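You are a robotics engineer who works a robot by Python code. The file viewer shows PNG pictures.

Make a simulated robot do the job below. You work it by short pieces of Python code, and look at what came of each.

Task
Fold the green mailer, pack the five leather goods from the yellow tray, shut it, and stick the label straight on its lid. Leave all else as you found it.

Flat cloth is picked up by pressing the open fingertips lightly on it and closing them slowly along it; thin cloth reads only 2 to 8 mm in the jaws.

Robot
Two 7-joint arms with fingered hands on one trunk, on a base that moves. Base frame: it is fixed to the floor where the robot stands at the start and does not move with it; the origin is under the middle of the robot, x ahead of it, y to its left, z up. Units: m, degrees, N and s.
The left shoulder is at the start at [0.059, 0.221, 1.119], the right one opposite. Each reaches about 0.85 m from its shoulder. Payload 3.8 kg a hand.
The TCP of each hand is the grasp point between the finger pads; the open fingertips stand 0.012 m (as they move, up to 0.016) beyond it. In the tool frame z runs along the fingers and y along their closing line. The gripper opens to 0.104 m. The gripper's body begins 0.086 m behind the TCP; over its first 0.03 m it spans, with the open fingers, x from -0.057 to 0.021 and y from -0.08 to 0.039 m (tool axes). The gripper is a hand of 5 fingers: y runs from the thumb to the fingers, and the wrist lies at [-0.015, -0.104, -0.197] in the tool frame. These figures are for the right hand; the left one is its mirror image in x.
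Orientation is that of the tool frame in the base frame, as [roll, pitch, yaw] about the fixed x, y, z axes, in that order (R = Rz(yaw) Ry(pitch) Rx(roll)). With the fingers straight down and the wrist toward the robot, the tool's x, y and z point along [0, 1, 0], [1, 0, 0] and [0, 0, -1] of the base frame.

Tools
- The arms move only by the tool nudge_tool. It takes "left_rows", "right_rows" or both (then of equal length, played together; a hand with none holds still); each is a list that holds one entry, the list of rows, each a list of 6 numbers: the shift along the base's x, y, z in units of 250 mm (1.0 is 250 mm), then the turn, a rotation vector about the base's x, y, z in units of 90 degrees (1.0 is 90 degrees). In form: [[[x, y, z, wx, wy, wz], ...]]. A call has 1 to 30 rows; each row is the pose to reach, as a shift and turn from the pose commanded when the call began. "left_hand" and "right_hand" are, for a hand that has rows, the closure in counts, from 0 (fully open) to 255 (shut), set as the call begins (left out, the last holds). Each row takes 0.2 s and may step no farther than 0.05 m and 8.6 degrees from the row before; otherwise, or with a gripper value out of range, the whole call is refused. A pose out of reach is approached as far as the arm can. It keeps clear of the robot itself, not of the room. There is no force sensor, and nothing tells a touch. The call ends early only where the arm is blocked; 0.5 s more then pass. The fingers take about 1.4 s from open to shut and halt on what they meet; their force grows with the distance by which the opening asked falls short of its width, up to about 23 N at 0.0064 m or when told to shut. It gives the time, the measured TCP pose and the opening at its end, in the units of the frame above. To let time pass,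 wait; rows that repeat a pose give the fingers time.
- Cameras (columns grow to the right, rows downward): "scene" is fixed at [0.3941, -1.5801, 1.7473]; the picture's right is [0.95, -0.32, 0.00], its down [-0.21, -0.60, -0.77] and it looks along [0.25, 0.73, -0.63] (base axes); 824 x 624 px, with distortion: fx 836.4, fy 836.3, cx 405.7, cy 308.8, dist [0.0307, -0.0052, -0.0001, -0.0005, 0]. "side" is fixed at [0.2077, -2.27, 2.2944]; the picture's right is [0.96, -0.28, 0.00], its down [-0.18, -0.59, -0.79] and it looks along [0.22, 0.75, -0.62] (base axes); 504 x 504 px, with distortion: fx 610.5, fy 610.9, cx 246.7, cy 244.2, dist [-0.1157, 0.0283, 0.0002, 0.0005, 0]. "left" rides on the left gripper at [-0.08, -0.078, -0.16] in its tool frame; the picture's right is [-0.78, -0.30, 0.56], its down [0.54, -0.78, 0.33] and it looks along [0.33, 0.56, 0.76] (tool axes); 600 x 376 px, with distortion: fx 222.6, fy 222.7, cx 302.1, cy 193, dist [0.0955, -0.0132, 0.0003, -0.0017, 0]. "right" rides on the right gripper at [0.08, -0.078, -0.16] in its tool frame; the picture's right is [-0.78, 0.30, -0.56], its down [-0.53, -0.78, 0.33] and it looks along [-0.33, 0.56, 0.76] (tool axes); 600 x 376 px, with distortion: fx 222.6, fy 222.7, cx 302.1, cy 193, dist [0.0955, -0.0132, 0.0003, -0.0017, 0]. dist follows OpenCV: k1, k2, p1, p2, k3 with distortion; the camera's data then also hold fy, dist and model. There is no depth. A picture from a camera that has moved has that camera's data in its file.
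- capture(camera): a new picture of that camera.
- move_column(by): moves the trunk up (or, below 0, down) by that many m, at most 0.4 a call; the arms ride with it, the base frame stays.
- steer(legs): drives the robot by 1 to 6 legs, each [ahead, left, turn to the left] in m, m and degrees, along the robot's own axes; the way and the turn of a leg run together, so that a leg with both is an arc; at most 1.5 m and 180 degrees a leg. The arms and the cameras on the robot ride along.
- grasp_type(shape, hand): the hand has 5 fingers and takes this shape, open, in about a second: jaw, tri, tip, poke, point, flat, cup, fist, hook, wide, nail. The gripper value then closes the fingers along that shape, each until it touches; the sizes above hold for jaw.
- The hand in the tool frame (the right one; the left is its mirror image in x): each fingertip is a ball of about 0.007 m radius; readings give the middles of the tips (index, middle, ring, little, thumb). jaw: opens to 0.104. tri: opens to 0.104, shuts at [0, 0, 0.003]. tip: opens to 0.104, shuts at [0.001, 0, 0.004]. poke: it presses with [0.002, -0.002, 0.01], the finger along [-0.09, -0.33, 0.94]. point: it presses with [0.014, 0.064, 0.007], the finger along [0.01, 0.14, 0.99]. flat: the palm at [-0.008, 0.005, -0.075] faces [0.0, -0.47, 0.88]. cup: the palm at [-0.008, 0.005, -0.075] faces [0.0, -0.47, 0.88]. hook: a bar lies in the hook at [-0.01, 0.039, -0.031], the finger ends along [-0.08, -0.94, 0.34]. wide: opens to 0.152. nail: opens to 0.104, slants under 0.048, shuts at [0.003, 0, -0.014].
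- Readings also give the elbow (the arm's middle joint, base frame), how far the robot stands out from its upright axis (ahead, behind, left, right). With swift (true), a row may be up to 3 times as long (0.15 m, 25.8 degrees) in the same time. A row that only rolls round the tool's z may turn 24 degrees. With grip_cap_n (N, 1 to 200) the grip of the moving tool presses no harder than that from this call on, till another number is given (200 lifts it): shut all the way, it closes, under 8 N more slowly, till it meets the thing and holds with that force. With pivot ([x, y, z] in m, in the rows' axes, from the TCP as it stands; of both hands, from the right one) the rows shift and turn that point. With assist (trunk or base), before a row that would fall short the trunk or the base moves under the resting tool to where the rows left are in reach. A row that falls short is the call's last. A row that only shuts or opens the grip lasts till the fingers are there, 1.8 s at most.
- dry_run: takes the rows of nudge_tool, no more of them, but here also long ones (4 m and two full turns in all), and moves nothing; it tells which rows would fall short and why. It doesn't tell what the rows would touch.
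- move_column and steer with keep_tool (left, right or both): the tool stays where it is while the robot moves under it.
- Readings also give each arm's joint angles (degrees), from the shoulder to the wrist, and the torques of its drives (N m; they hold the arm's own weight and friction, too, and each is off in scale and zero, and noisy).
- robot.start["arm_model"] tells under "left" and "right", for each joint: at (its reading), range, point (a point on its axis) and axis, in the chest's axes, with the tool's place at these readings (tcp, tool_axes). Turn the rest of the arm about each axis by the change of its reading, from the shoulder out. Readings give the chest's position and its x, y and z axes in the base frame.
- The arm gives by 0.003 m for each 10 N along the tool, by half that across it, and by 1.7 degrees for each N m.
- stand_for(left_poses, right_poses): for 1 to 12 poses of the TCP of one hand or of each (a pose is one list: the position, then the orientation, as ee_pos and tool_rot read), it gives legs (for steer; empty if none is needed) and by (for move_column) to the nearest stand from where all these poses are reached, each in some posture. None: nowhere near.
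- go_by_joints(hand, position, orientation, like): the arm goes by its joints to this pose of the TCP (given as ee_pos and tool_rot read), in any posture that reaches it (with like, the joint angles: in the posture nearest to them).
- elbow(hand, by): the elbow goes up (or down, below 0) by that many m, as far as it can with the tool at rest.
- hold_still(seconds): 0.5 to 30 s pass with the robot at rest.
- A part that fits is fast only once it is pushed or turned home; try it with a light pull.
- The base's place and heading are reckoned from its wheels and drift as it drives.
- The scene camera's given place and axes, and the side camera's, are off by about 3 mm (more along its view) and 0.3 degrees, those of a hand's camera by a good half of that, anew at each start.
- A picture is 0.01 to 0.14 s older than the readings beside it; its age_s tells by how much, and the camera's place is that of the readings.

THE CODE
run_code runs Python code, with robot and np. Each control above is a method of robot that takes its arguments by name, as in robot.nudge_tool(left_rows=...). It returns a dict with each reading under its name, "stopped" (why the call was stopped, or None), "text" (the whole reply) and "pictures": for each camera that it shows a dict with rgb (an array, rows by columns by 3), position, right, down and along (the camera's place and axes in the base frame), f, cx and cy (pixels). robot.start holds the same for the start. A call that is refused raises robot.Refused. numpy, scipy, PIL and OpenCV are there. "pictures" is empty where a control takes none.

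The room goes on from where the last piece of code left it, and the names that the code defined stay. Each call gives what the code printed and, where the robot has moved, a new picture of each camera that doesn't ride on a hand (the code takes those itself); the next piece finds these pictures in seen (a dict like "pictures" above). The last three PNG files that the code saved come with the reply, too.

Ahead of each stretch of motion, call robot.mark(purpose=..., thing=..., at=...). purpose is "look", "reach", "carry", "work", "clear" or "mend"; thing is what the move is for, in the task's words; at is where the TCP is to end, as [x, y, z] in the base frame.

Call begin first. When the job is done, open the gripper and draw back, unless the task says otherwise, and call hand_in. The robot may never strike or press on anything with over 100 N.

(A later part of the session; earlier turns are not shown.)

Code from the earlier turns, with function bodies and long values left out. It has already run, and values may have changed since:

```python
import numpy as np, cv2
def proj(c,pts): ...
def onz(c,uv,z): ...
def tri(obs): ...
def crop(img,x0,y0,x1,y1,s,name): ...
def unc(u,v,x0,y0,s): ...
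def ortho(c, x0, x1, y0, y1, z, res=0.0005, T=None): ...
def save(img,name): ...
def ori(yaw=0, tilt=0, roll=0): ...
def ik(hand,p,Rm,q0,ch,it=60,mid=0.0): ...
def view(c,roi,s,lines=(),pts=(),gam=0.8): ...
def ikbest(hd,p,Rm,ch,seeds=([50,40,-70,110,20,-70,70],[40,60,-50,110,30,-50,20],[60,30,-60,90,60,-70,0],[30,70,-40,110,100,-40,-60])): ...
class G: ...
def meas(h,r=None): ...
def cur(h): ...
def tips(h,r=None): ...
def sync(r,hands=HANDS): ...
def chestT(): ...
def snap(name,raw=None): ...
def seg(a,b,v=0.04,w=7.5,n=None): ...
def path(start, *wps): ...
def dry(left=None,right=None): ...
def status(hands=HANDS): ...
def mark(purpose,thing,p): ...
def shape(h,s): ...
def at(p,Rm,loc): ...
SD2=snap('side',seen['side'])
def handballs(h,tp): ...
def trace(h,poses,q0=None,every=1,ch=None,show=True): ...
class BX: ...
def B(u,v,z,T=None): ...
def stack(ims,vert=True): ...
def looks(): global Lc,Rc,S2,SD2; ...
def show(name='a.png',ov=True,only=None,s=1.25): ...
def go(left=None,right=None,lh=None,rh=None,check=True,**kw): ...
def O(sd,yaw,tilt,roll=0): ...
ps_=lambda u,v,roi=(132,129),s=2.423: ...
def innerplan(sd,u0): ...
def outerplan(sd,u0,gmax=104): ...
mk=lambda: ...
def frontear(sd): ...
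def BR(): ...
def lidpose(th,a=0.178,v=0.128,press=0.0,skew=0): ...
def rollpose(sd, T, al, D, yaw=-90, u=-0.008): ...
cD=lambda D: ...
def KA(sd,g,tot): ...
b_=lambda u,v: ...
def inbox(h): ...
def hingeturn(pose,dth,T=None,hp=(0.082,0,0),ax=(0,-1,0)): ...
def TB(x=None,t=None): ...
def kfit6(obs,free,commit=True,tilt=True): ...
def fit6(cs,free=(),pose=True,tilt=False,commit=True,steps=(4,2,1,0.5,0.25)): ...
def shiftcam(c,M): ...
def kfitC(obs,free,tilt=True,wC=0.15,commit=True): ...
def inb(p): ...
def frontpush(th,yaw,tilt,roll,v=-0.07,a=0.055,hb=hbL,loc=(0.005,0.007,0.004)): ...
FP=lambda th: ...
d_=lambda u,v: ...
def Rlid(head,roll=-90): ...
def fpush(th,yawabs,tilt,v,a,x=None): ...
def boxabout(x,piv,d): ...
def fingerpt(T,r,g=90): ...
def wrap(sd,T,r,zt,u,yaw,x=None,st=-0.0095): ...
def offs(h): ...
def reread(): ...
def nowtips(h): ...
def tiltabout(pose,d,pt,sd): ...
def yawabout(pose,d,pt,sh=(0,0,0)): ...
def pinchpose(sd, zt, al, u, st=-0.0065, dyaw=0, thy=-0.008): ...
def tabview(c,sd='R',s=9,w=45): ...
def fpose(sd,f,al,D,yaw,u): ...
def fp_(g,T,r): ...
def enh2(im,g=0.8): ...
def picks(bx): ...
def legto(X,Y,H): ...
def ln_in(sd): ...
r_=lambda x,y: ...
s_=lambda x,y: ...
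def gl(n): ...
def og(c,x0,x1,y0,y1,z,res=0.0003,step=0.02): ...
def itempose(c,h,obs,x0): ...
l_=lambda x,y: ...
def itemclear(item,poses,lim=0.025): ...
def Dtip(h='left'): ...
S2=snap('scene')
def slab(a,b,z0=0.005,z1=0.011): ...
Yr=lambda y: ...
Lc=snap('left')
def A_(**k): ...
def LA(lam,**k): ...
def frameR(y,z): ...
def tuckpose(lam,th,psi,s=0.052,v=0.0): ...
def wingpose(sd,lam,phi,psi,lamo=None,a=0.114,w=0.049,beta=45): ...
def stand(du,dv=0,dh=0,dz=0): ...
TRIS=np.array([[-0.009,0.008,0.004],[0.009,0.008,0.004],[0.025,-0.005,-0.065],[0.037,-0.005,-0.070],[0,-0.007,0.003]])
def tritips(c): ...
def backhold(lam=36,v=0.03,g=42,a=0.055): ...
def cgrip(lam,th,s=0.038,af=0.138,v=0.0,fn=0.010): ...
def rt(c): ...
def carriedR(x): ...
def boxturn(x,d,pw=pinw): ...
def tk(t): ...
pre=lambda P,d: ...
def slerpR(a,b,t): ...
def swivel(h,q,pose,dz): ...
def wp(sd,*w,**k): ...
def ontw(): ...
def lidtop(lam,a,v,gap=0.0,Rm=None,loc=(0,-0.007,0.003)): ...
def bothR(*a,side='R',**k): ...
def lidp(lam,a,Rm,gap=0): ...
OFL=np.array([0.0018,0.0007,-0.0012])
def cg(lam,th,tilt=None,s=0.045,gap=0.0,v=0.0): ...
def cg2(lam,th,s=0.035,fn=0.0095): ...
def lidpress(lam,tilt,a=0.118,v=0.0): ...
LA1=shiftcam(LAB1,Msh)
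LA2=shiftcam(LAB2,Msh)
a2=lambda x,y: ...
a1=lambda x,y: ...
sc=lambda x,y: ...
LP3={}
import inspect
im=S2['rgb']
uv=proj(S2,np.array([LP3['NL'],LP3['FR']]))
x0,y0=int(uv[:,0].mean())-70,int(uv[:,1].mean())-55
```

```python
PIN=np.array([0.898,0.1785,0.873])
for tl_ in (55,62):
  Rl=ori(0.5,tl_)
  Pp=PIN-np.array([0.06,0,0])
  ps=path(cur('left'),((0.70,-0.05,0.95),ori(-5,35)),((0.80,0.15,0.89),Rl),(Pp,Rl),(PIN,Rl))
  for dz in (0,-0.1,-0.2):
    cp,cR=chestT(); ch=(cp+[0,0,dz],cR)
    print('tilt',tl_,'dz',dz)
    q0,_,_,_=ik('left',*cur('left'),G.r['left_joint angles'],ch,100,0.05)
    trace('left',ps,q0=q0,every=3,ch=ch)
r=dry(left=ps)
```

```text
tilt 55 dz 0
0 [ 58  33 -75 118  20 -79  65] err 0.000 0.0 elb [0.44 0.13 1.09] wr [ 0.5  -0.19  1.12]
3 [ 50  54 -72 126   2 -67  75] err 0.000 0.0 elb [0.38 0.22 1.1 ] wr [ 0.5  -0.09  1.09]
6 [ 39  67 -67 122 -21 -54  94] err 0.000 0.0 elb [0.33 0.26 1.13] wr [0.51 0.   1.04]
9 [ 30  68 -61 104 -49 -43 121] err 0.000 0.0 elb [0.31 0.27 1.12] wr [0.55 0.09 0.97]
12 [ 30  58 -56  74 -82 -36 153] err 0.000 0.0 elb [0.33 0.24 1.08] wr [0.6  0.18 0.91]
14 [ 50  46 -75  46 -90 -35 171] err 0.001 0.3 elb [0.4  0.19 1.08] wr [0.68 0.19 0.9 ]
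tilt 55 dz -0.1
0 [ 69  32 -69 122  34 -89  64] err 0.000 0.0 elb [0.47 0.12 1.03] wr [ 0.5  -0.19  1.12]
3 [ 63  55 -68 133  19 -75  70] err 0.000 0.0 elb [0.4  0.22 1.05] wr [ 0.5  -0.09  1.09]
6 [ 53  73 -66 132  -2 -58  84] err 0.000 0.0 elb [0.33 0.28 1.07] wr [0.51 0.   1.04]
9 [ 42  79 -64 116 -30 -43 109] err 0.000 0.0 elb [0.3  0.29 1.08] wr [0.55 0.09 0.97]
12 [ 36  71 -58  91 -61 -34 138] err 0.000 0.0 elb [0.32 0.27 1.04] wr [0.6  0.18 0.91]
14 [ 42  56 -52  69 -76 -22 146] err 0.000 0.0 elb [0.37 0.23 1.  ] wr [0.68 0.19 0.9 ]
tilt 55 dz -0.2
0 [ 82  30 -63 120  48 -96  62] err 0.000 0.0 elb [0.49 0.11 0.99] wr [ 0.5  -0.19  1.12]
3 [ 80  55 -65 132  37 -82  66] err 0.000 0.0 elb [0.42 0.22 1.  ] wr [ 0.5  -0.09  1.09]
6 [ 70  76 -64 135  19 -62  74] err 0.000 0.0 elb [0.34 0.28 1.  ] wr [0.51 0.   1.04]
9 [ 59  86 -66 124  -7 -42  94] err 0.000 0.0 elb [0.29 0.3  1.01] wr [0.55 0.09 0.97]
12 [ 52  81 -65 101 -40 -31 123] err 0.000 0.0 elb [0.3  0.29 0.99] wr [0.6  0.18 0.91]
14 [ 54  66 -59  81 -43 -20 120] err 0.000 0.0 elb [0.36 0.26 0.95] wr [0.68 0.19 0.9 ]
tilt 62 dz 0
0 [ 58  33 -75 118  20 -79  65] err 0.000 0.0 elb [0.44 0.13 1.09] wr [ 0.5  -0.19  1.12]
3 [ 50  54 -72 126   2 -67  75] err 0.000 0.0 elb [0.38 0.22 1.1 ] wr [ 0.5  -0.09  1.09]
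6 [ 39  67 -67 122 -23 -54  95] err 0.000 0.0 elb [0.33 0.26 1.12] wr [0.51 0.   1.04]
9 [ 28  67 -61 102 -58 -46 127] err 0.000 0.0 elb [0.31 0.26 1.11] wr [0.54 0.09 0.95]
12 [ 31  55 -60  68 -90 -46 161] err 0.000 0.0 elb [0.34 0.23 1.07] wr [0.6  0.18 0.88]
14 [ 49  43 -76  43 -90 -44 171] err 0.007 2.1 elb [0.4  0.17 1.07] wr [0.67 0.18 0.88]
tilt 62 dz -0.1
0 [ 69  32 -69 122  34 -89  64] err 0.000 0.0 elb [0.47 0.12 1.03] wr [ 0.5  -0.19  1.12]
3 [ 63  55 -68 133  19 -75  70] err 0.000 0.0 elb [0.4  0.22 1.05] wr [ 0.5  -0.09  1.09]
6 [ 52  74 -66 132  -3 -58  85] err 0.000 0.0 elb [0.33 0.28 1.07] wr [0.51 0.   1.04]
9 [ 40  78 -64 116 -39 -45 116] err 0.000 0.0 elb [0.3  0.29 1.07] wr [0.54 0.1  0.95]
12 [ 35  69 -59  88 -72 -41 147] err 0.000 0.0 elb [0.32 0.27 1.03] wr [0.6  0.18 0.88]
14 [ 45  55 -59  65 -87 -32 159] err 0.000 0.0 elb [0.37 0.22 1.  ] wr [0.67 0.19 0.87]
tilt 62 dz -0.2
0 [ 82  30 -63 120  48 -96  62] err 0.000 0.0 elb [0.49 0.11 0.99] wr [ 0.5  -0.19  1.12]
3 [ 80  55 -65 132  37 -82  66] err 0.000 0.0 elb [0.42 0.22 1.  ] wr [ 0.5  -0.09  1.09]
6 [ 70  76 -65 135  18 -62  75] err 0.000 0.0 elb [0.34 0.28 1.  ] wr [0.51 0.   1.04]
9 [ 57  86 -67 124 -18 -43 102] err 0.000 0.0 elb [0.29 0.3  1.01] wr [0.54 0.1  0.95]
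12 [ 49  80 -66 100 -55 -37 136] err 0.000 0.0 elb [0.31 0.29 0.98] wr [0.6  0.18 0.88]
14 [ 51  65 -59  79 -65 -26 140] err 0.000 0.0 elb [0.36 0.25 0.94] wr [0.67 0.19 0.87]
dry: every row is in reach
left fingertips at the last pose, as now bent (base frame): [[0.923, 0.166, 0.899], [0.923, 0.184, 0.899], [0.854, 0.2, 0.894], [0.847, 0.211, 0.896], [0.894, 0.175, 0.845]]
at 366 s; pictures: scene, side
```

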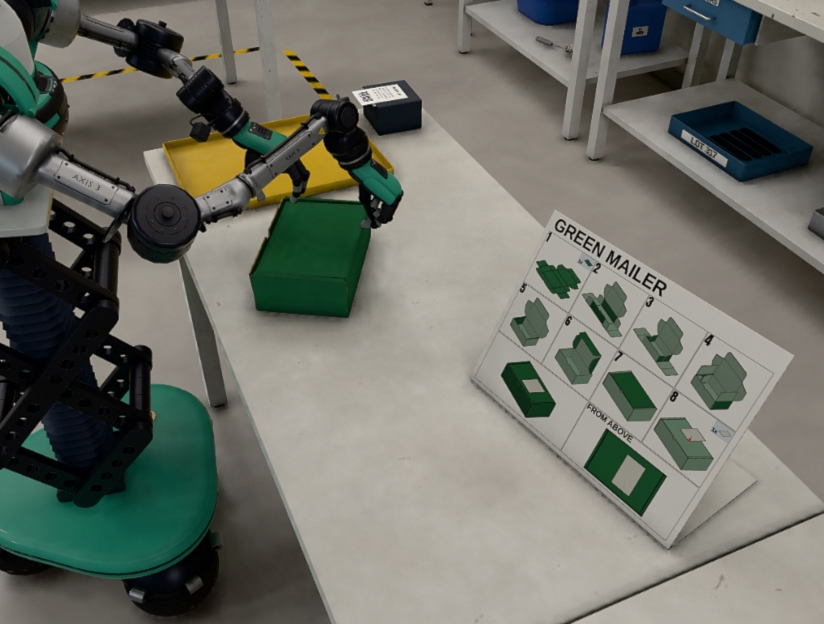

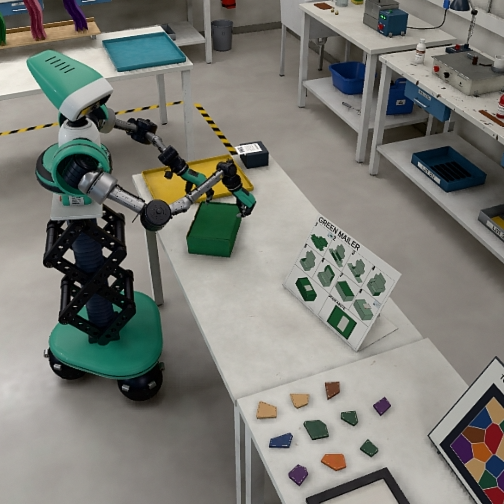

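```python
byaw=BX.x[2]
def Ltarget(tilt,h): 
    return (B(-0.043,-0.019,0.078+h),ori(byaw,tilt))
Rl=ori(0.5,60); Pp=PIN-np.array([0.05,0,0])
ps=path(cur('left'),((0.70,-0.05,0.95),ori(-5,35)),((0.80,0.15,0.89),Rl),(Pp,Rl),(PIN,Rl))
ps2=path((PIN,Rl),(PIN+[-0.02,0,0.10],Rl),((0.70,-0.05,0.99),ori(-12,60)),Ltarget(60,0.09),Ltarget(60,0.05),Ltarget(72,0.03))
for dz in (-0.1,-0.15,-0.2,-0.25):
    cp,cR=chestT(); ch=(cp+[0,0,dz],cR)
    print('dz',dz)
    q0,_,_,_=ik('left',*cur('left'),G.r['left_joint angles'],ch,100,0.05)
    q1,_=trace('left',ps,q0=q0,every=30,ch=ch)
    q2,_=trace('left',ps2,q0=q1,every=4,ch=ch)
    qr,_,_,_=ik('right',*cur('right'),G.r['right_joint angles'],ch,100,0.05); print('right now',qr.round())
    for yw_,tl_ in ((-10,-15),(-45,10),(-60,20),(-90,20)):
        q,e,er,J=ik('right',B(0.04,-0.019,0.082),O('R',yw_,tl_),qr,ch,100,0.05); print('   R',yw_,tl_,q.round(),round(e,3),J[3].round(2),J[5].round(2))
```

```text
dz -0.1
0 [ 69  32 -69 122  34 -89  64] err 0.000 0.0 elb [0.47 0.12 1.03] wr [ 0.5  -0.19  1.12]
14 [ 44  55 -57  66 -85 -29 156] err 0.000 0.0 elb [0.37 0.23 1.  ] wr [0.67 0.19 0.88]
0 [ 42  60 -51  74 -76 -26 146] err 0.000 0.0 elb [0.36 0.24 1.01] wr [0.67 0.19 0.92]
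4 [ 32  73 -43 104 -48 -32 120] err 0.000 0.0 elb [0.31 0.28 1.05] wr [0.6  0.14 0.99]
8 [ 25  75 -44 128 -42 -46 108] err 0.000 0.0 elb [0.3  0.28 1.05] wr [0.51 0.04 1.  ]
12 [ 26  55 -52 135 -42 -53  85] err 0.000 0.0 elb [0.33 0.23 0.97] wr [ 0.46 -0.07  0.99]
16 [ 29  29 -64 128 -48 -57  71] err 0.000 0.0 elb [0.35 0.12 0.89] wr [ 0.42 -0.19  0.98]
20 [ 23  22 -71 109 -84 -53  99] err 0.000 0.0 elb [0.33 0.09 0.87] wr [ 0.41 -0.23  0.87]
right now [ 67.  23. -47.  78.  40. -97.  45.]
   R -10 -15 [ 58.  32. -50.  98.  42. -99.  55.] 0.0 [ 0.38 -0.58  1.  ] [ 0.62 -0.38  1.1 ]
   R -45 10 [ 43.  48. -43. 115.  42. -64.  27.] 0.0 [ 0.3  -0.64  0.98] [ 0.55 -0.44  1.06]
   R -60 20 [ 36.  54. -39. 114.  58. -44.   5.] 0.0 [ 0.27 -0.66  0.99] [ 0.55 -0.48  1.03]
   R -90 20 [ 40.  44. -32.  94.  94. -63. -48.] 0.0 [ 0.31 -0.63  0.97] [ 0.62 -0.54  1.03]
dz -0.15
0 [ 75  31 -66 122  41 -93  63] err 0.000 0.0 elb [0.48 0.12 1.01] wr [ 0.5  -0.19  1.12]
14 [ 46  60 -56  74 -73 -26 145] err 0.000 0.0 elb [0.36 0.24 0.97] wr [0.67 0.19 0.88]
0 [ 45  64 -52  80 -62 -24 135] err 0.000 0.0 elb [0.35 0.25 0.98] wr [0.67 0.19 0.92]
4 [ 42  77 -49 107 -36 -32 113] err 0.000 0.0 elb [0.31 0.29 1.03] wr [0.6  0.14 0.99]
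8 [ 38  80 -49 132 -30 -46 104] err 0.000 0.0 elb [0.3  0.29 1.03] wr [0.51 0.04 1.  ]
12 [ 39  58 -55 140 -30 -58  83] err 0.000 0.0 elb [0.35 0.24 0.95] wr [ 0.46 -0.07  0.99]
16 [ 40  30 -66 132 -38 -65  69] err 0.000 0.0 elb [0.39 0.12 0.87] wr [ 0.42 -0.19  0.98]
20 [ 31  23 -74 116 -73 -57  90] err 0.000 0.0 elb [0.36 0.09 0.84] wr [ 0.41 -0.23  0.87]
right now [  72.   22.  -46.   77.   42. -102.   44.]
   R -10 -15 [  64.   31.  -49.   98.   46. -104.   56.] 0.0 [ 0.4  -0.58  0.97] [ 0.62 -0.38  1.1 ]
   R -45 10 [ 47.  47. -41. 117.  47. -70.  27.] 0.0 [ 0.32 -0.64  0.94] [ 0.55 -0.44  1.06]
   R -60 20 [ 39.  53. -35. 116.  61. -52.   5.] 0.0 [ 0.28 -0.66  0.94] [ 0.55 -0.48  1.03]
   R -90 20 [ 43.  43. -29.  96.  93. -68. -42.] 0.0 [ 0.32 -0.63  0.93] [ 0.62 -0.54  1.03]
dz -0.2
0 [ 82  30 -63 120  48 -96  62] err 0.000 0.0 elb [0.49 0.11 0.99] wr [ 0.5  -0.19  1.12]
14 [ 52  65 -58  79 -60 -24 135] err 0.000 0.0 elb [0.36 0.26 0.95] wr [0.67 0.19 0.88]
0 [ 53  69 -57  85 -48 -23 125] err 0.000 0.0 elb [0.35 0.27 0.96] wr [0.67 0.19 0.92]
4 [ 56  80 -57 110 -24 -31 105] err 0.000 0.0 elb [0.31 0.29 1.  ] wr [0.6  0.14 0.99]
8 [ 54  82 -57 134 -18 -46  98] err 0.000 0.0 elb [0.3  0.29 1.  ] wr [0.51 0.04 1.  ]
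12 [ 54  61 -60 142 -18 -63  82] err 0.000 0.0 elb [0.37 0.24 0.94] wr [ 0.46 -0.07  0.99]
16 [ 54  30 -69 135 -27 -74  69] err 0.000 0.0 elb [0.44 0.12 0.87] wr [ 0.42 -0.19  0.98]
20 [ 42  25 -78 122 -61 -64  85] err 0.000 0.0 elb [0.4  0.09 0.82] wr [ 0.41 -0.23  0.87]
right now [  78.   21.  -46.   74.   44. -106.   43.]
   R -10 -15 [  71.   31.  -49.   97.   50. -108.   56.] 0.0 [ 0.41 -0.58  0.95] [ 0.62 -0.38  1.1 ]
   R -45 10 [ 53.  45. -38. 117.  51. -77.  26.] 0.0 [ 0.34 -0.64  0.91] [ 0.55 -0.44  1.06]
   R -60 20 [ 44.  50. -31. 117.  63. -60.   6.] 0.0 [ 0.3  -0.65  0.9 ] [ 0.55 -0.48  1.03]
   R -90 20 [ 48.  41. -26.  97.  92. -74. -37.] 0.0 [ 0.33 -0.62  0.89] [ 0.62 -0.54  1.03]
dz -0.25
0 [ 89  28 -61 116  55 -99  61] err 0.000 0.0 elb [0.5  0.1  0.97] wr [ 0.5  -0.19  1.12]
14 [ 60  69 -62  83 -46 -22 124] err 0.000 0.0 elb [0.36 0.26 0.92] wr [0.67 0.19 0.88]
0 [ 63  72 -63  87 -34 -22 114] err 0.000 0.0 elb [0.35 0.27 0.93] wr [0.67 0.19 0.92]
4 [ 71  82 -65 110 -10 -30  95] err 0.000 0.0 elb [0.31 0.29 0.97] wr [0.6  0.14 0.99]
8 [ 70  83 -63 134  -5 -46  91] err 0.000 0.0 elb [0.3  0.29 0.97] wr [0.51 0.04 1.  ]
12 [ 70  62 -65 143  -6 -66  81] err 0.000 0.0 elb [0.39 0.24 0.93] wr [ 0.46 -0.07  0.99]
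16 [ 70  31 -71 136 -15 -80  72] err 0.000 0.0 elb [0.47 0.12 0.88] wr [ 0.42 -0.19  0.98]
20 [ 56  25 -82 127 -49 -72  83] err 0.000 0.0 elb [0.45 0.09 0.82] wr [ 0.41 -0.23  0.87]
right now [  85.   19.  -45.   70.   46. -109.   42.]
   R -10 -15 [  79.   30.  -51.   94.   56. -111.   56.] 0.0 [ 0.42 -0.58  0.93] [ 0.62 -0.38  1.1 ]
   R -45 10 [ 60.  43. -36. 115.  55. -83.  26.] 0.0 [ 0.36 -0.63  0.88] [ 0.55 -0.44  1.06]
   R -60 20 [ 49.  47. -28. 116.  66. -68.   7.] 0.0 [ 0.32 -0.65  0.86] [ 0.55 -0.48  1.03]
   R -90 20 [ 53.  38. -23.  96.  91. -80. -33.] 0.0 [ 0.35 -0.62  0.85] [ 0.62 -0.54  1.03]
at 366 s; pictures: none, as the robot has not moved
```

```python
PIN=np.array([0.899,0.1785,0.874]); Rl=ori(0.5,60)
mark('reach','the label',PIN)
r=robot.move_column(by=-0.12,keep_tool='both'); print(r['stopped'], r['text'][:300]); sync(r); status()
Pp=PIN-np.array([0.045,0,0])
ps=path(cur('left'),((0.66,-0.14,0.965),ori(-12,22)),((0.74,0.06,0.94),ori(-3,46)),((0.81,0.165,0.89),Rl),(Pp+OFL,Rl,0.025))
q1,Js=trace('left',ps,every=2)
zmin=[]
for p_,R_ in ps:
    hb,nm=handballs('left',tritips(170)); w=p_+hb[:,:3]@R_.T; zmin.append((w[:,2]-hb[:,3]).min())
print(np.round(zmin,3))
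r=dry(left=ps)
```

```text
None t: 368.7
left_ee_pos: [0.6098, -0.285, 0.9406]
left_tool_rot: [177.3, 0.2, 67.7]
left_finger_gap: 0.0465
left_shape: tri
left_fingertips: [[-0.0087, 0.03, 0.0042], [0.0089, 0.0295, 0.0044], [0.0249, -0.0067, -0.0552], [0.0364, -0.0079, -0.0618], [0.0002, -0.0316, 0.0031]]
left_joint angles: [73.6, 2
  left t 368.7 p [ 0.6039 -0.2849  0.9406] off mm [0. 0. 0.] deg 0.0 gap 0.0465 q [  74   21  -62  123   37 -102   62]
  right t 368.7 p [ 0.7442 -0.3956  0.9169] off mm [0. 0. 0.] deg 0.0 gap 0.0001 q [  71   24  -41   89   39 -106   47]
0 [ 75  30 -63 129  36 -99  64] err 0.000 0.0 elb [0.51 0.11 1.  ] wr [ 0.5  -0.19  1.13]
2 [ 74  48 -62 138  31 -90  67] err 0.000 0.0 elb [0.47 0.19 1.02] wr [ 0.5  -0.12  1.12]
4 [ 69  66 -60 143  23 -75  71] err 0.000 0.0 elb [0.4  0.25 1.04] wr [ 0.5  -0.06  1.09]
6 [ 60  82 -60 142   8 -58  81] err 0.000 0.0 elb [0.34 0.29 1.07] wr [0.51 0.01 1.05]
8 [ 54  91 -62 136 -14 -47 101] err 0.000 0.0 elb [0.3 0.3 1.1] wr [0.52 0.07 1.01]
10 [ 50  90 -66 122 -40 -44 123] err 0.000 0.0 elb [0.31 0.3  1.09] wr [0.55 0.13 0.96]
12 [ 46  83 -67 104 -61 -45 142] err 0.000 0.0 elb [0.33 0.29 1.06] wr [0.59 0.18 0.9 ]
14 [ 47  74 -63  91 -67 -39 146] err 0.000 0.0 elb [0.35 0.28 1.03] wr [0.63 0.19 0.88]
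[0.933 0.937 0.941 0.945 0.939 0.933 0.927 0.921 0.915 0.904 0.889 0.874 0.848 0.84  0.831]
dry: every row is in reach
left fingertips at the last pose, as now bent (base frame): [[0.884, 0.168, 0.896], [0.883, 0.186, 0.896], [0.814, 0.202, 0.893], [0.807, 0.213, 0.896], [0.852, 0.177, 0.843]]
at 369 s; pictures: scene, side
```

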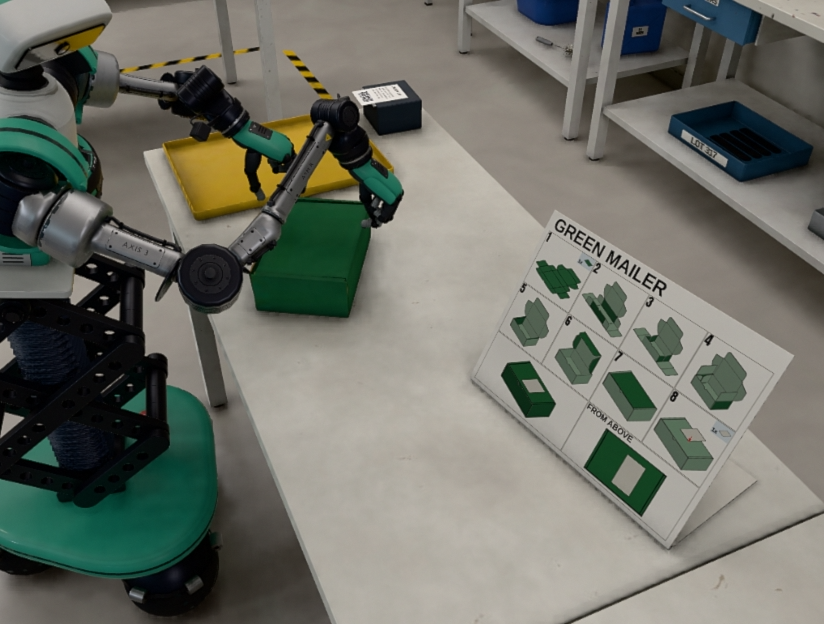

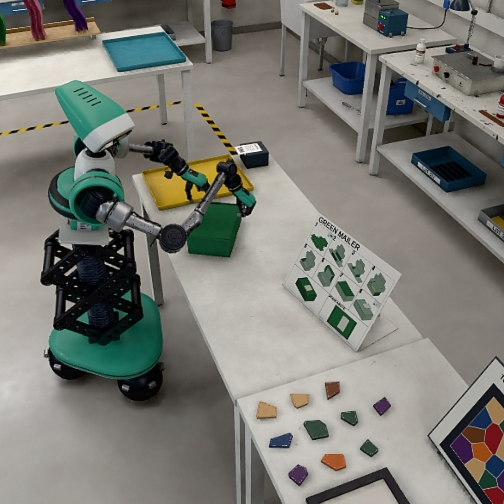

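```python
ps=path(cur('left'),((0.69,-0.14,0.965),ori(-12,22)),((0.765,0.06,0.94),ori(-3,46)),((0.82,0.165,0.89),Rl),(Pp+OFL,Rl,0.025))
q1,Js=trace('left',ps,every=3)
r=go(left=ps,lh=170)
looks()
pts=np.array([LP3[k] for k in ('NL','NR','FR','FL','lipR','dispNR')])
def lview(c,pts,s=2.0,roi=None,lines=()):
    h_,w_=c['rgb'].shape[:2]
    return view(c,roi or (0,0,w_,h_),s,lines=lines,pts=pts)
try:
    save(lview(Lc,pts),'a.png')
except Exception as e: print(e)
print(proj(Lc,pts).round(1)); print(tips('left'))
```

```text
0 [ 75  29 -63 127  37 -98  63] err 0.000 0.0 elb [0.51 0.11 1.  ] wr [ 0.51 -0.2   1.13]
3 [ 74  53 -61 135  30 -83  66] err 0.000 0.0 elb [0.45 0.21 1.03] wr [ 0.52 -0.1   1.11]
6 [ 63  75 -59 137  13 -60  75] err 0.000 0.0 elb [0.37 0.28 1.05] wr [ 0.53 -0.01  1.06]
9 [ 52  88 -60 128 -18 -43 103] err 0.000 0.0 elb [0.31 0.3  1.09] wr [0.55 0.09 1.  ]
12 [ 44  82 -62 105 -58 -43 139] err 0.000 0.0 elb [0.33 0.29 1.06] wr [0.59 0.17 0.91]
14 [ 44  74 -59  91 -68 -38 146] err 0.000 0.0 elb [0.35 0.28 1.02] wr [0.63 0.19 0.88]
  left t 372.2 p [0.8548 0.1798 0.8708] off mm [-1.   0.6 -2. ] deg 0.1 gap 0.0352 q [ 38  73 -52  91 -68 -37 145]
[[286.3 240.3]
 [350.  200.9]
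 [360.3 188. ]
 [315.9 216.3]
 [362.2 192.5]
 [372.  184.9]]
[[0.8701 0.1701 0.889 ]
 [0.8699 0.1893 0.8908]
 [0.8035 0.2043 0.8927]
 [0.7975 0.2152 0.8948]
 [0.8445 0.1793 0.8477]]
at 372 s; pictures: scene, side, a.png
```

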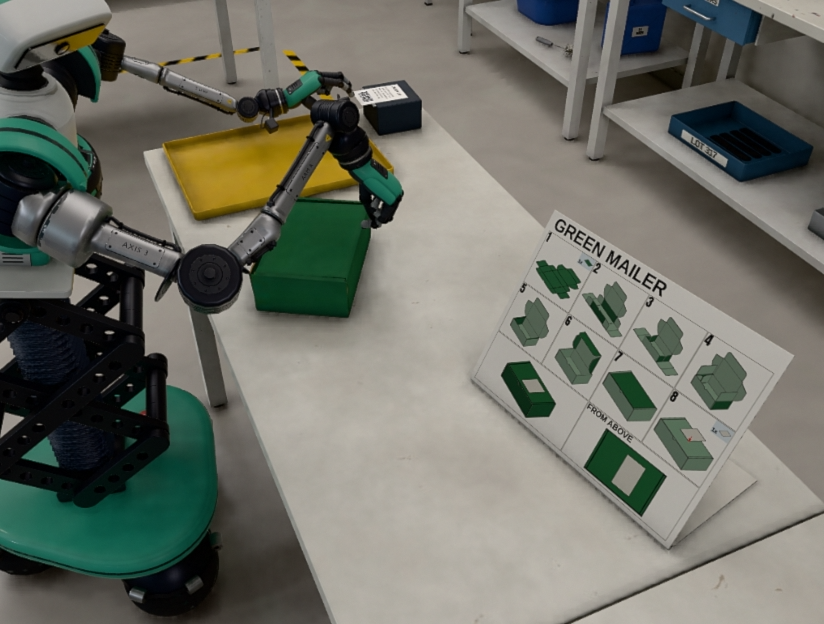

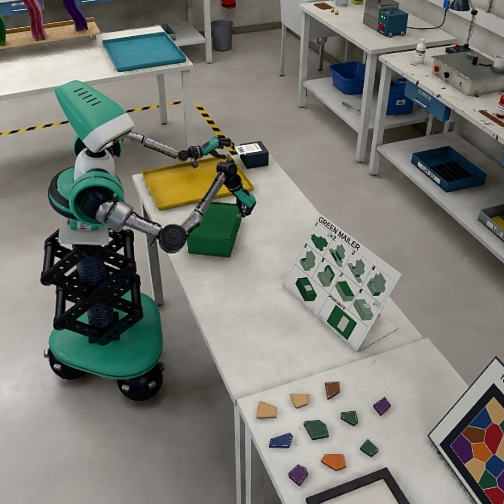

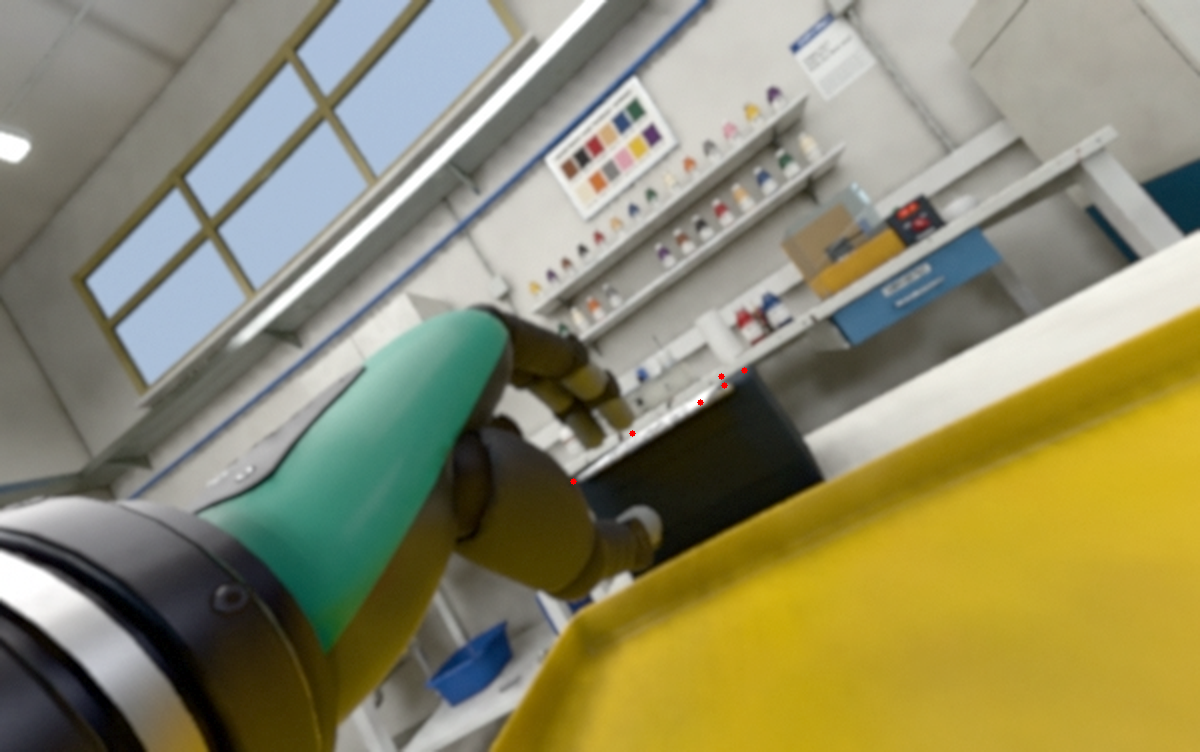

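```python
tp=tips('left')
a=view(Lc,(270,160,400,290),8,pts=np.vstack([pts,tp[[0,1,4]]]))
save(a,'a.png')
b=view(S2,(300,60,430,150),8,pts=np.vstack([pts,tp[[0,1,4]]]))
save(b,'b.png')
print(Lc['position'])
```

```text
[0.6775 0.0968 0.8821]
at 372 s; pictures: a.png, b.png
```

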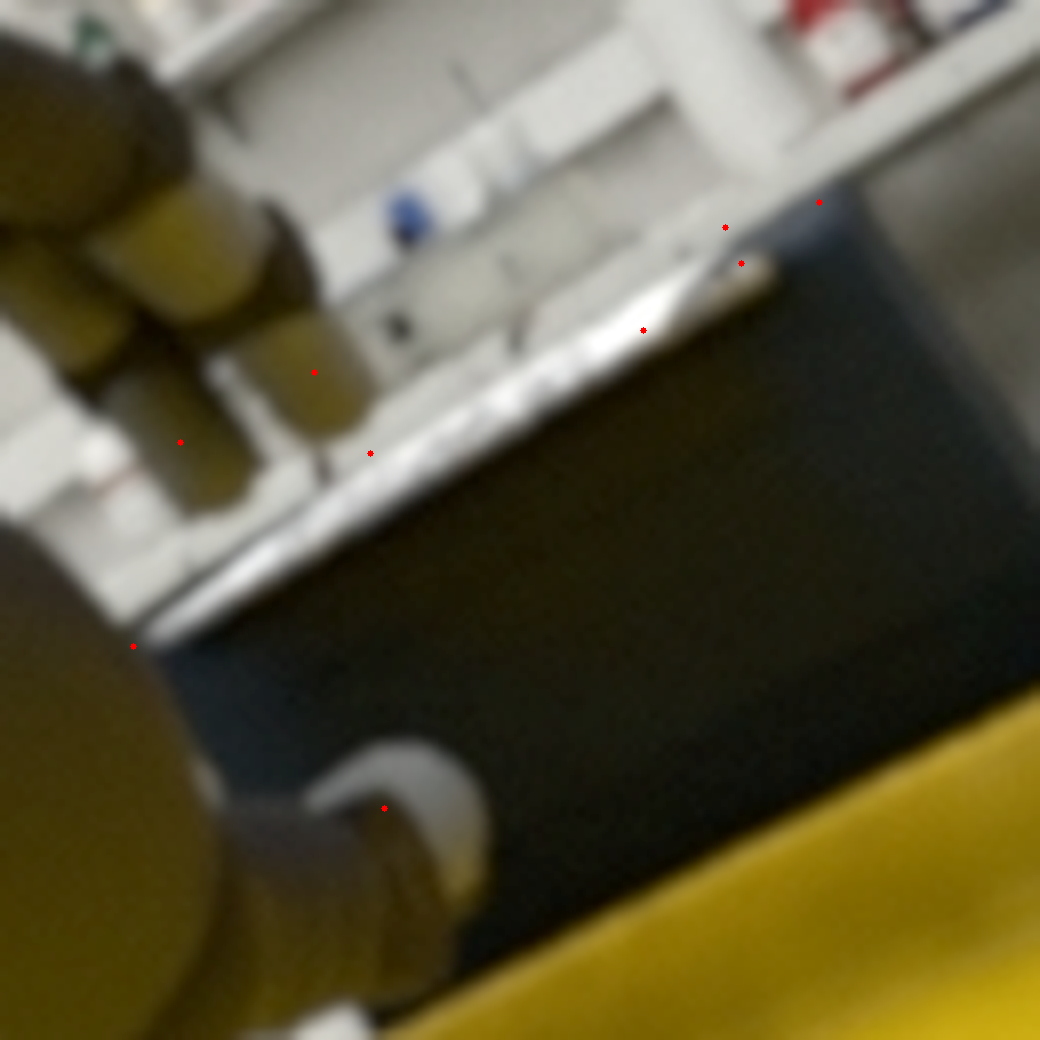

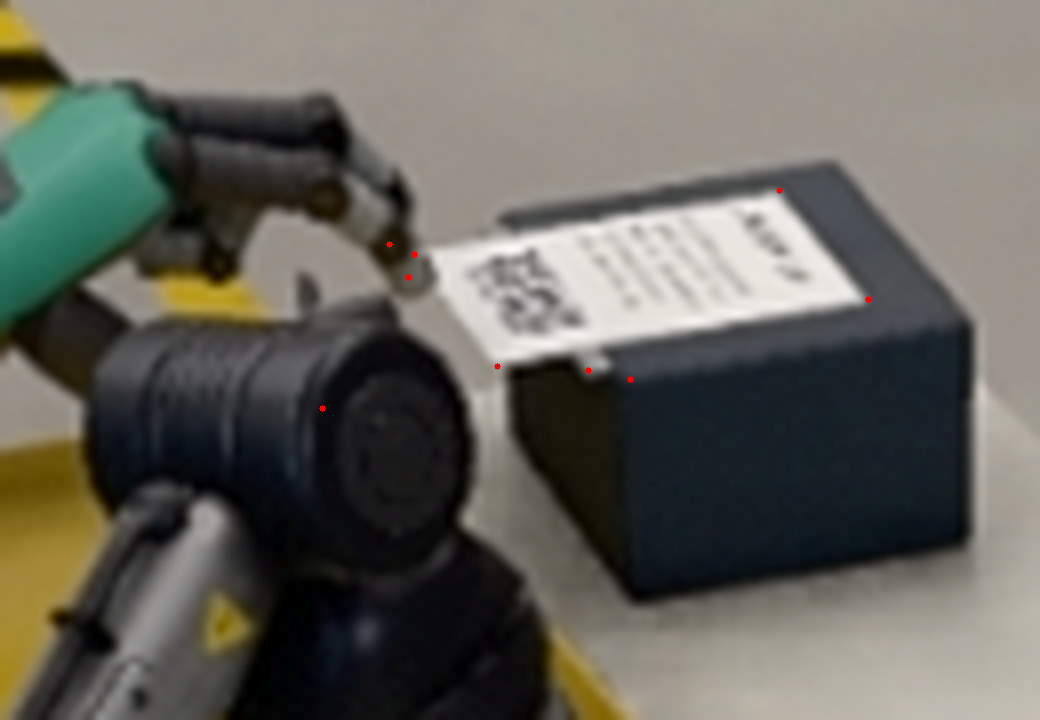

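```python
Pc=np.array([0.900,0.177,0.8755])
ps=path(cur('left'),(Pc-[0.02,0,0],Rl,0.015),(Pc,Rl,0.01))
r=go(left=ps)
r=go(left=[ps[-1]],lh=255,grip_cap_n=8,check=False)
print(r['text'][-400:])
looks(); tp=tips('left'); print(tp, G.r['left_fingertips'])
save(view(Lc,(250,130,450,300),5,pts=np.vstack([pts,tp[[0,1,4]]])),'a.png')
save(view(S2,(300,60,430,150),8,pts=np.vstack([pts,tp[[0,1,4]]])),'b.png')
```

```text
left t 373.5 p [0.8994 0.1762 0.8733] off mm [-0.6 -0.8 -2.2] deg 0.2 gap 0.0352 q [ 44  64 -51  81 -72 -30 144]
  left t 376.0 p [0.9002 0.1764 0.8744] off mm [ 0.2 -0.6 -1.1] deg 0.3 gap 0.0034 q [ 44  64 -51  81 -72 -30 144]
 6.18, 4.01, -0.49, 0.37, 0.01]
right_elbow: [0.4486, -0.5543, 0.9826]
left joints allow a turn about the tool's z of: [30.0, -280.0]
trunk travel left (down, up): [-0.186, 0.271]
robot x, y, heading: [0.1733, -0.1974, -6.0]
stands out: [0.713, 0.379, 0.54, 0.403]
chest position: [0.1987, -0.2024, 1.1111]
chest axes: [[0.9764, -0.1003, -0.1912], [0.1022, 0.9948, 0.0001], [0.1902, -0.0196, 0.9816]]
[[0.9079 0.1672 0.8819]
 [0.9087 0.1844 0.8826]
 [0.8444 0.2006 0.8985]
 [0.8387 0.2106 0.9009]
 [0.9004 0.1749 0.8704]] [[-0.0093, 0.0103, 0.0029], [0.0079, 0.0114, 0.0034], [0.0249, -0.0068, -0.0601], [0.035, -0.0074, -0.0661], [-0.0015, -0.0034, 0.0022]]
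at 376 s; pictures: scene, side, a.png, b.png
```

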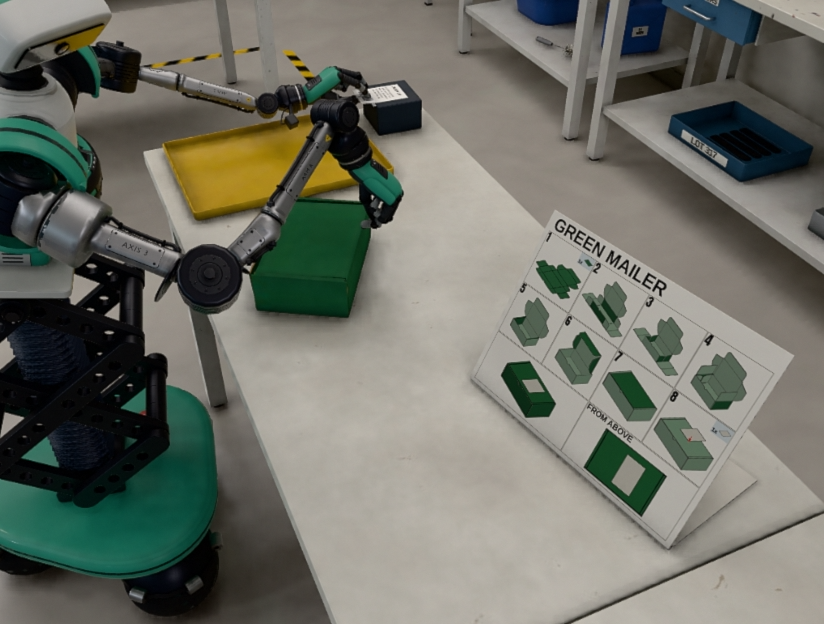

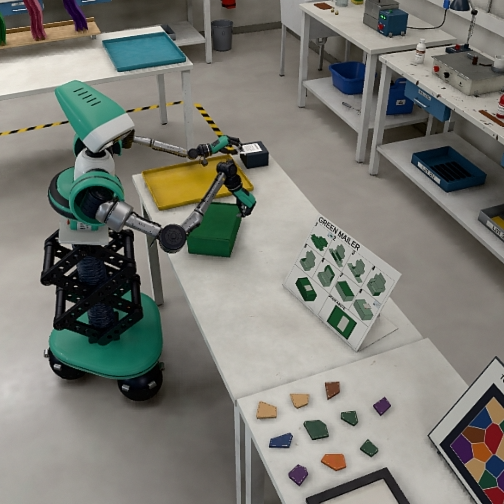

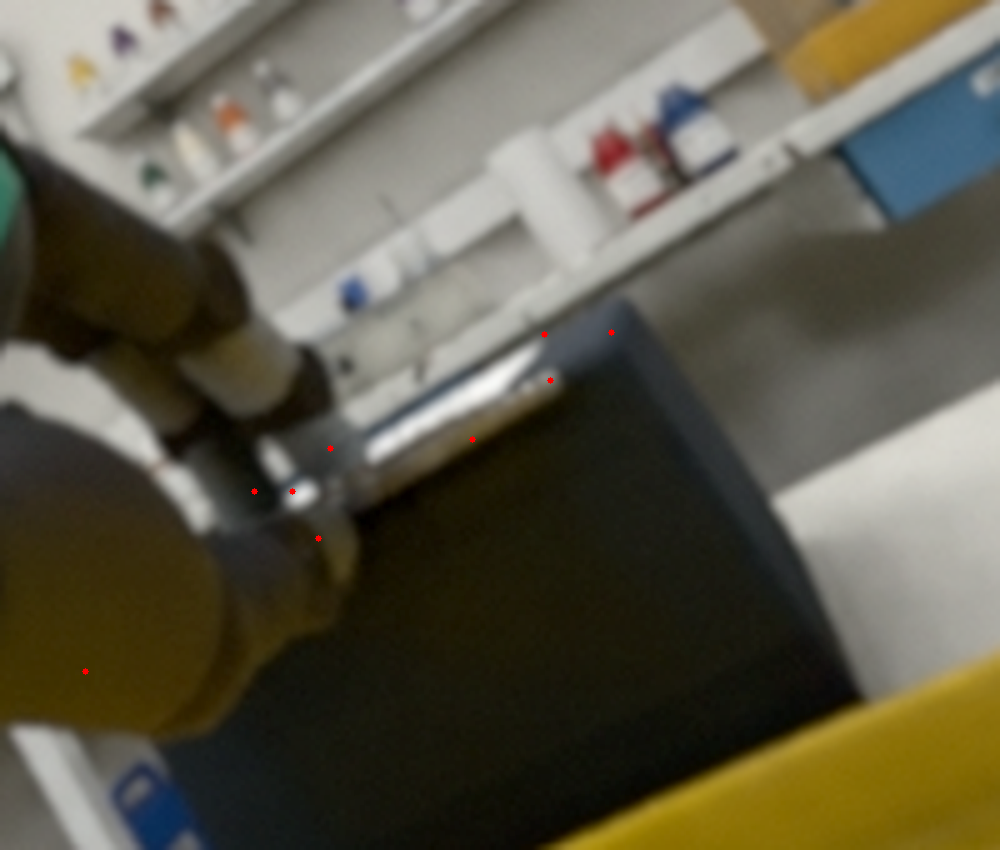

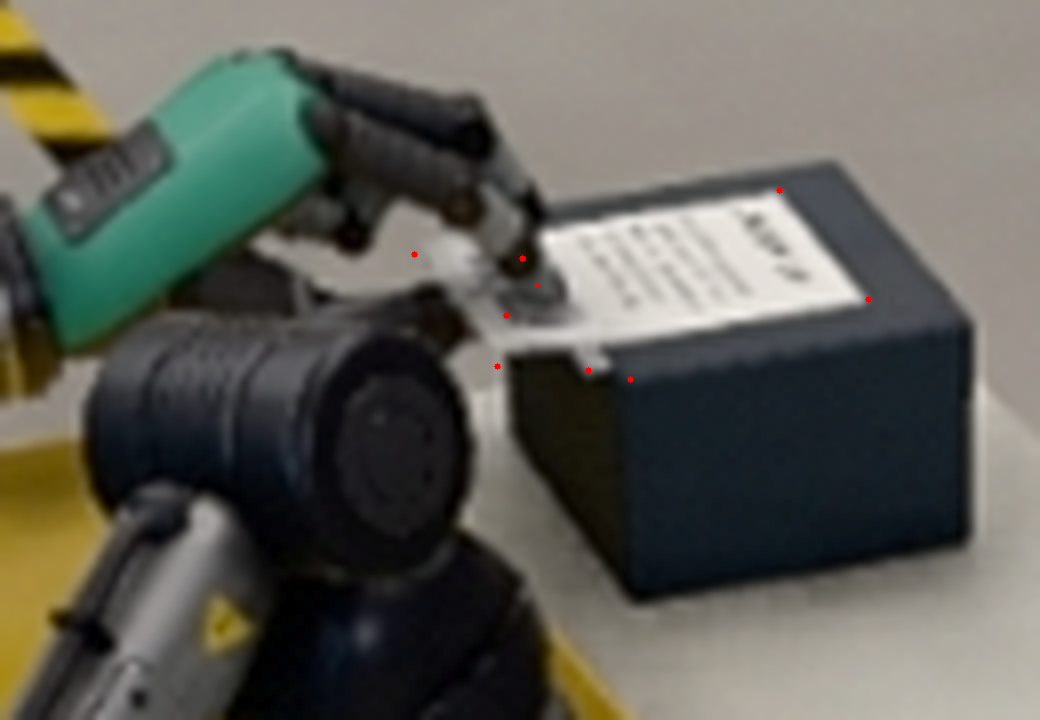

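```python
looks(); tp=tips('left')
save(view(Lc,(250,130,450,300),5),'a.png')
save(view(S2,(300,60,430,150),8),'b.png')
save(view(SD2,(200,120,290,180),11),'c.png')
```

```text
at 376 s; pictures: a.png, b.png, c.png
```

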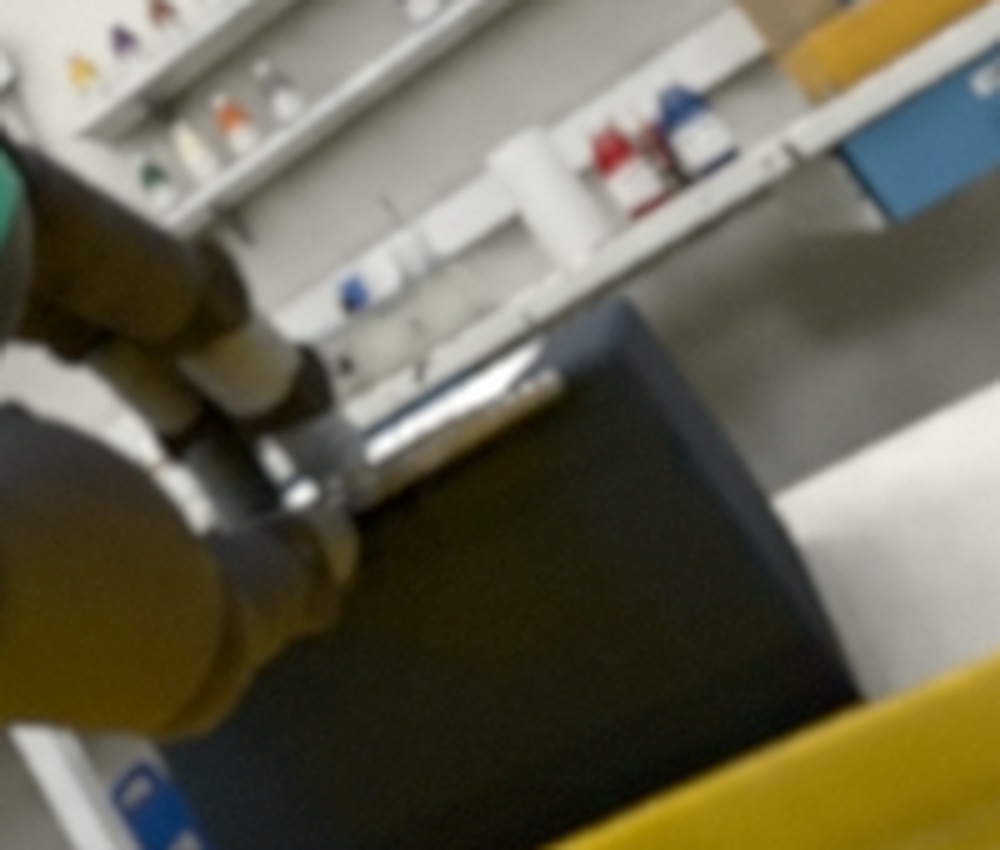

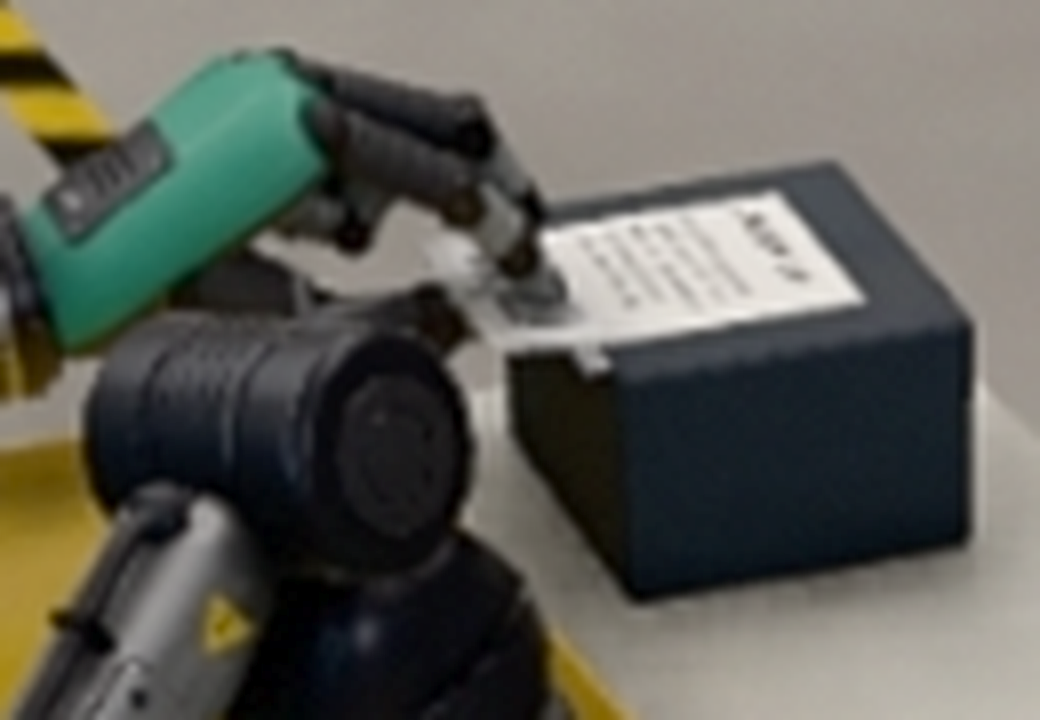

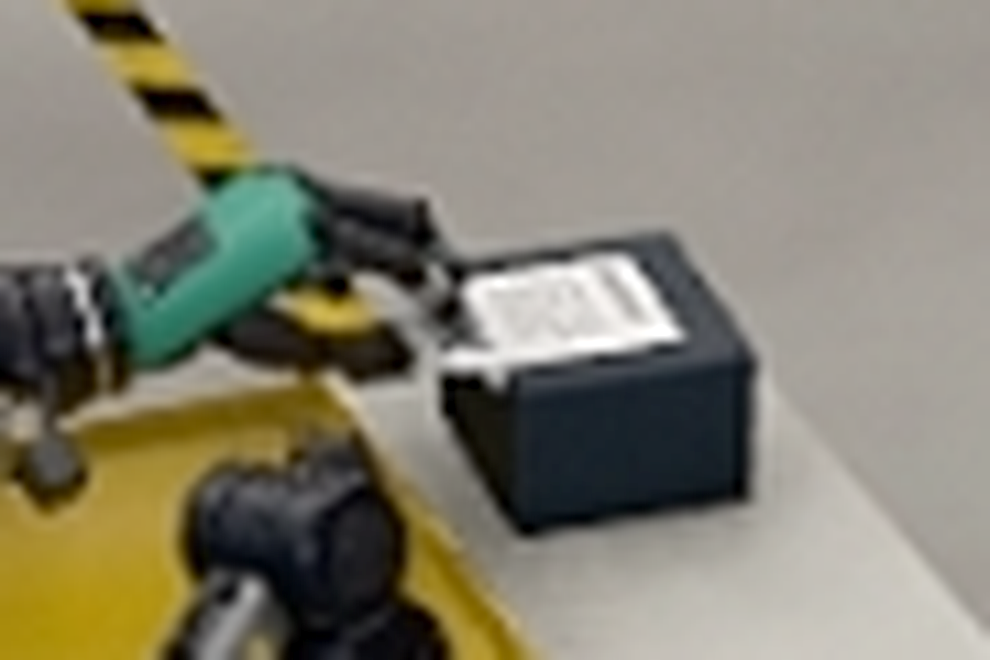

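```python
Pk=Pc+np.array([0.014,0,0.045])
mark('work','peel the label off the dispenser',Pc+np.array([0.02,0,0.09]))
ps=path(cur('left'),(Pc+[0.002,0,0.01],Rl,0.005),(Pk,Rl,0.008))
r=go(left=ps)
looks(); tp=tips('left'); print(tp, G.r['left_fingertips'])
save(view(Lc,(250,130,450,300),5),'a.png')
save(view(S2,(300,45,430,150),8,pts=pts),'b.png')
```

```text
left t 377.8 p [0.9136 0.1761 0.9188] off mm [-0.4 -0.9 -1.7] deg 0.1 gap 0.0005 q [ 48  65 -49  83 -64 -26 136]
[[0.919  0.1671 0.9234]
 [0.9205 0.1849 0.9243]
 [0.8543 0.2008 0.9477]
 [0.8493 0.212  0.9485]
 [0.9138 0.1746 0.9148]] [[-0.0091, 0.0066, 0.0023], [0.0087, 0.0083, 0.0033], [0.0253, -0.0045, -0.0655], [0.0366, -0.0062, -0.0702], [-0.0015, -0.0034, 0.0022]]
at 378 s; pictures: scene, side, a.png, b.png
```

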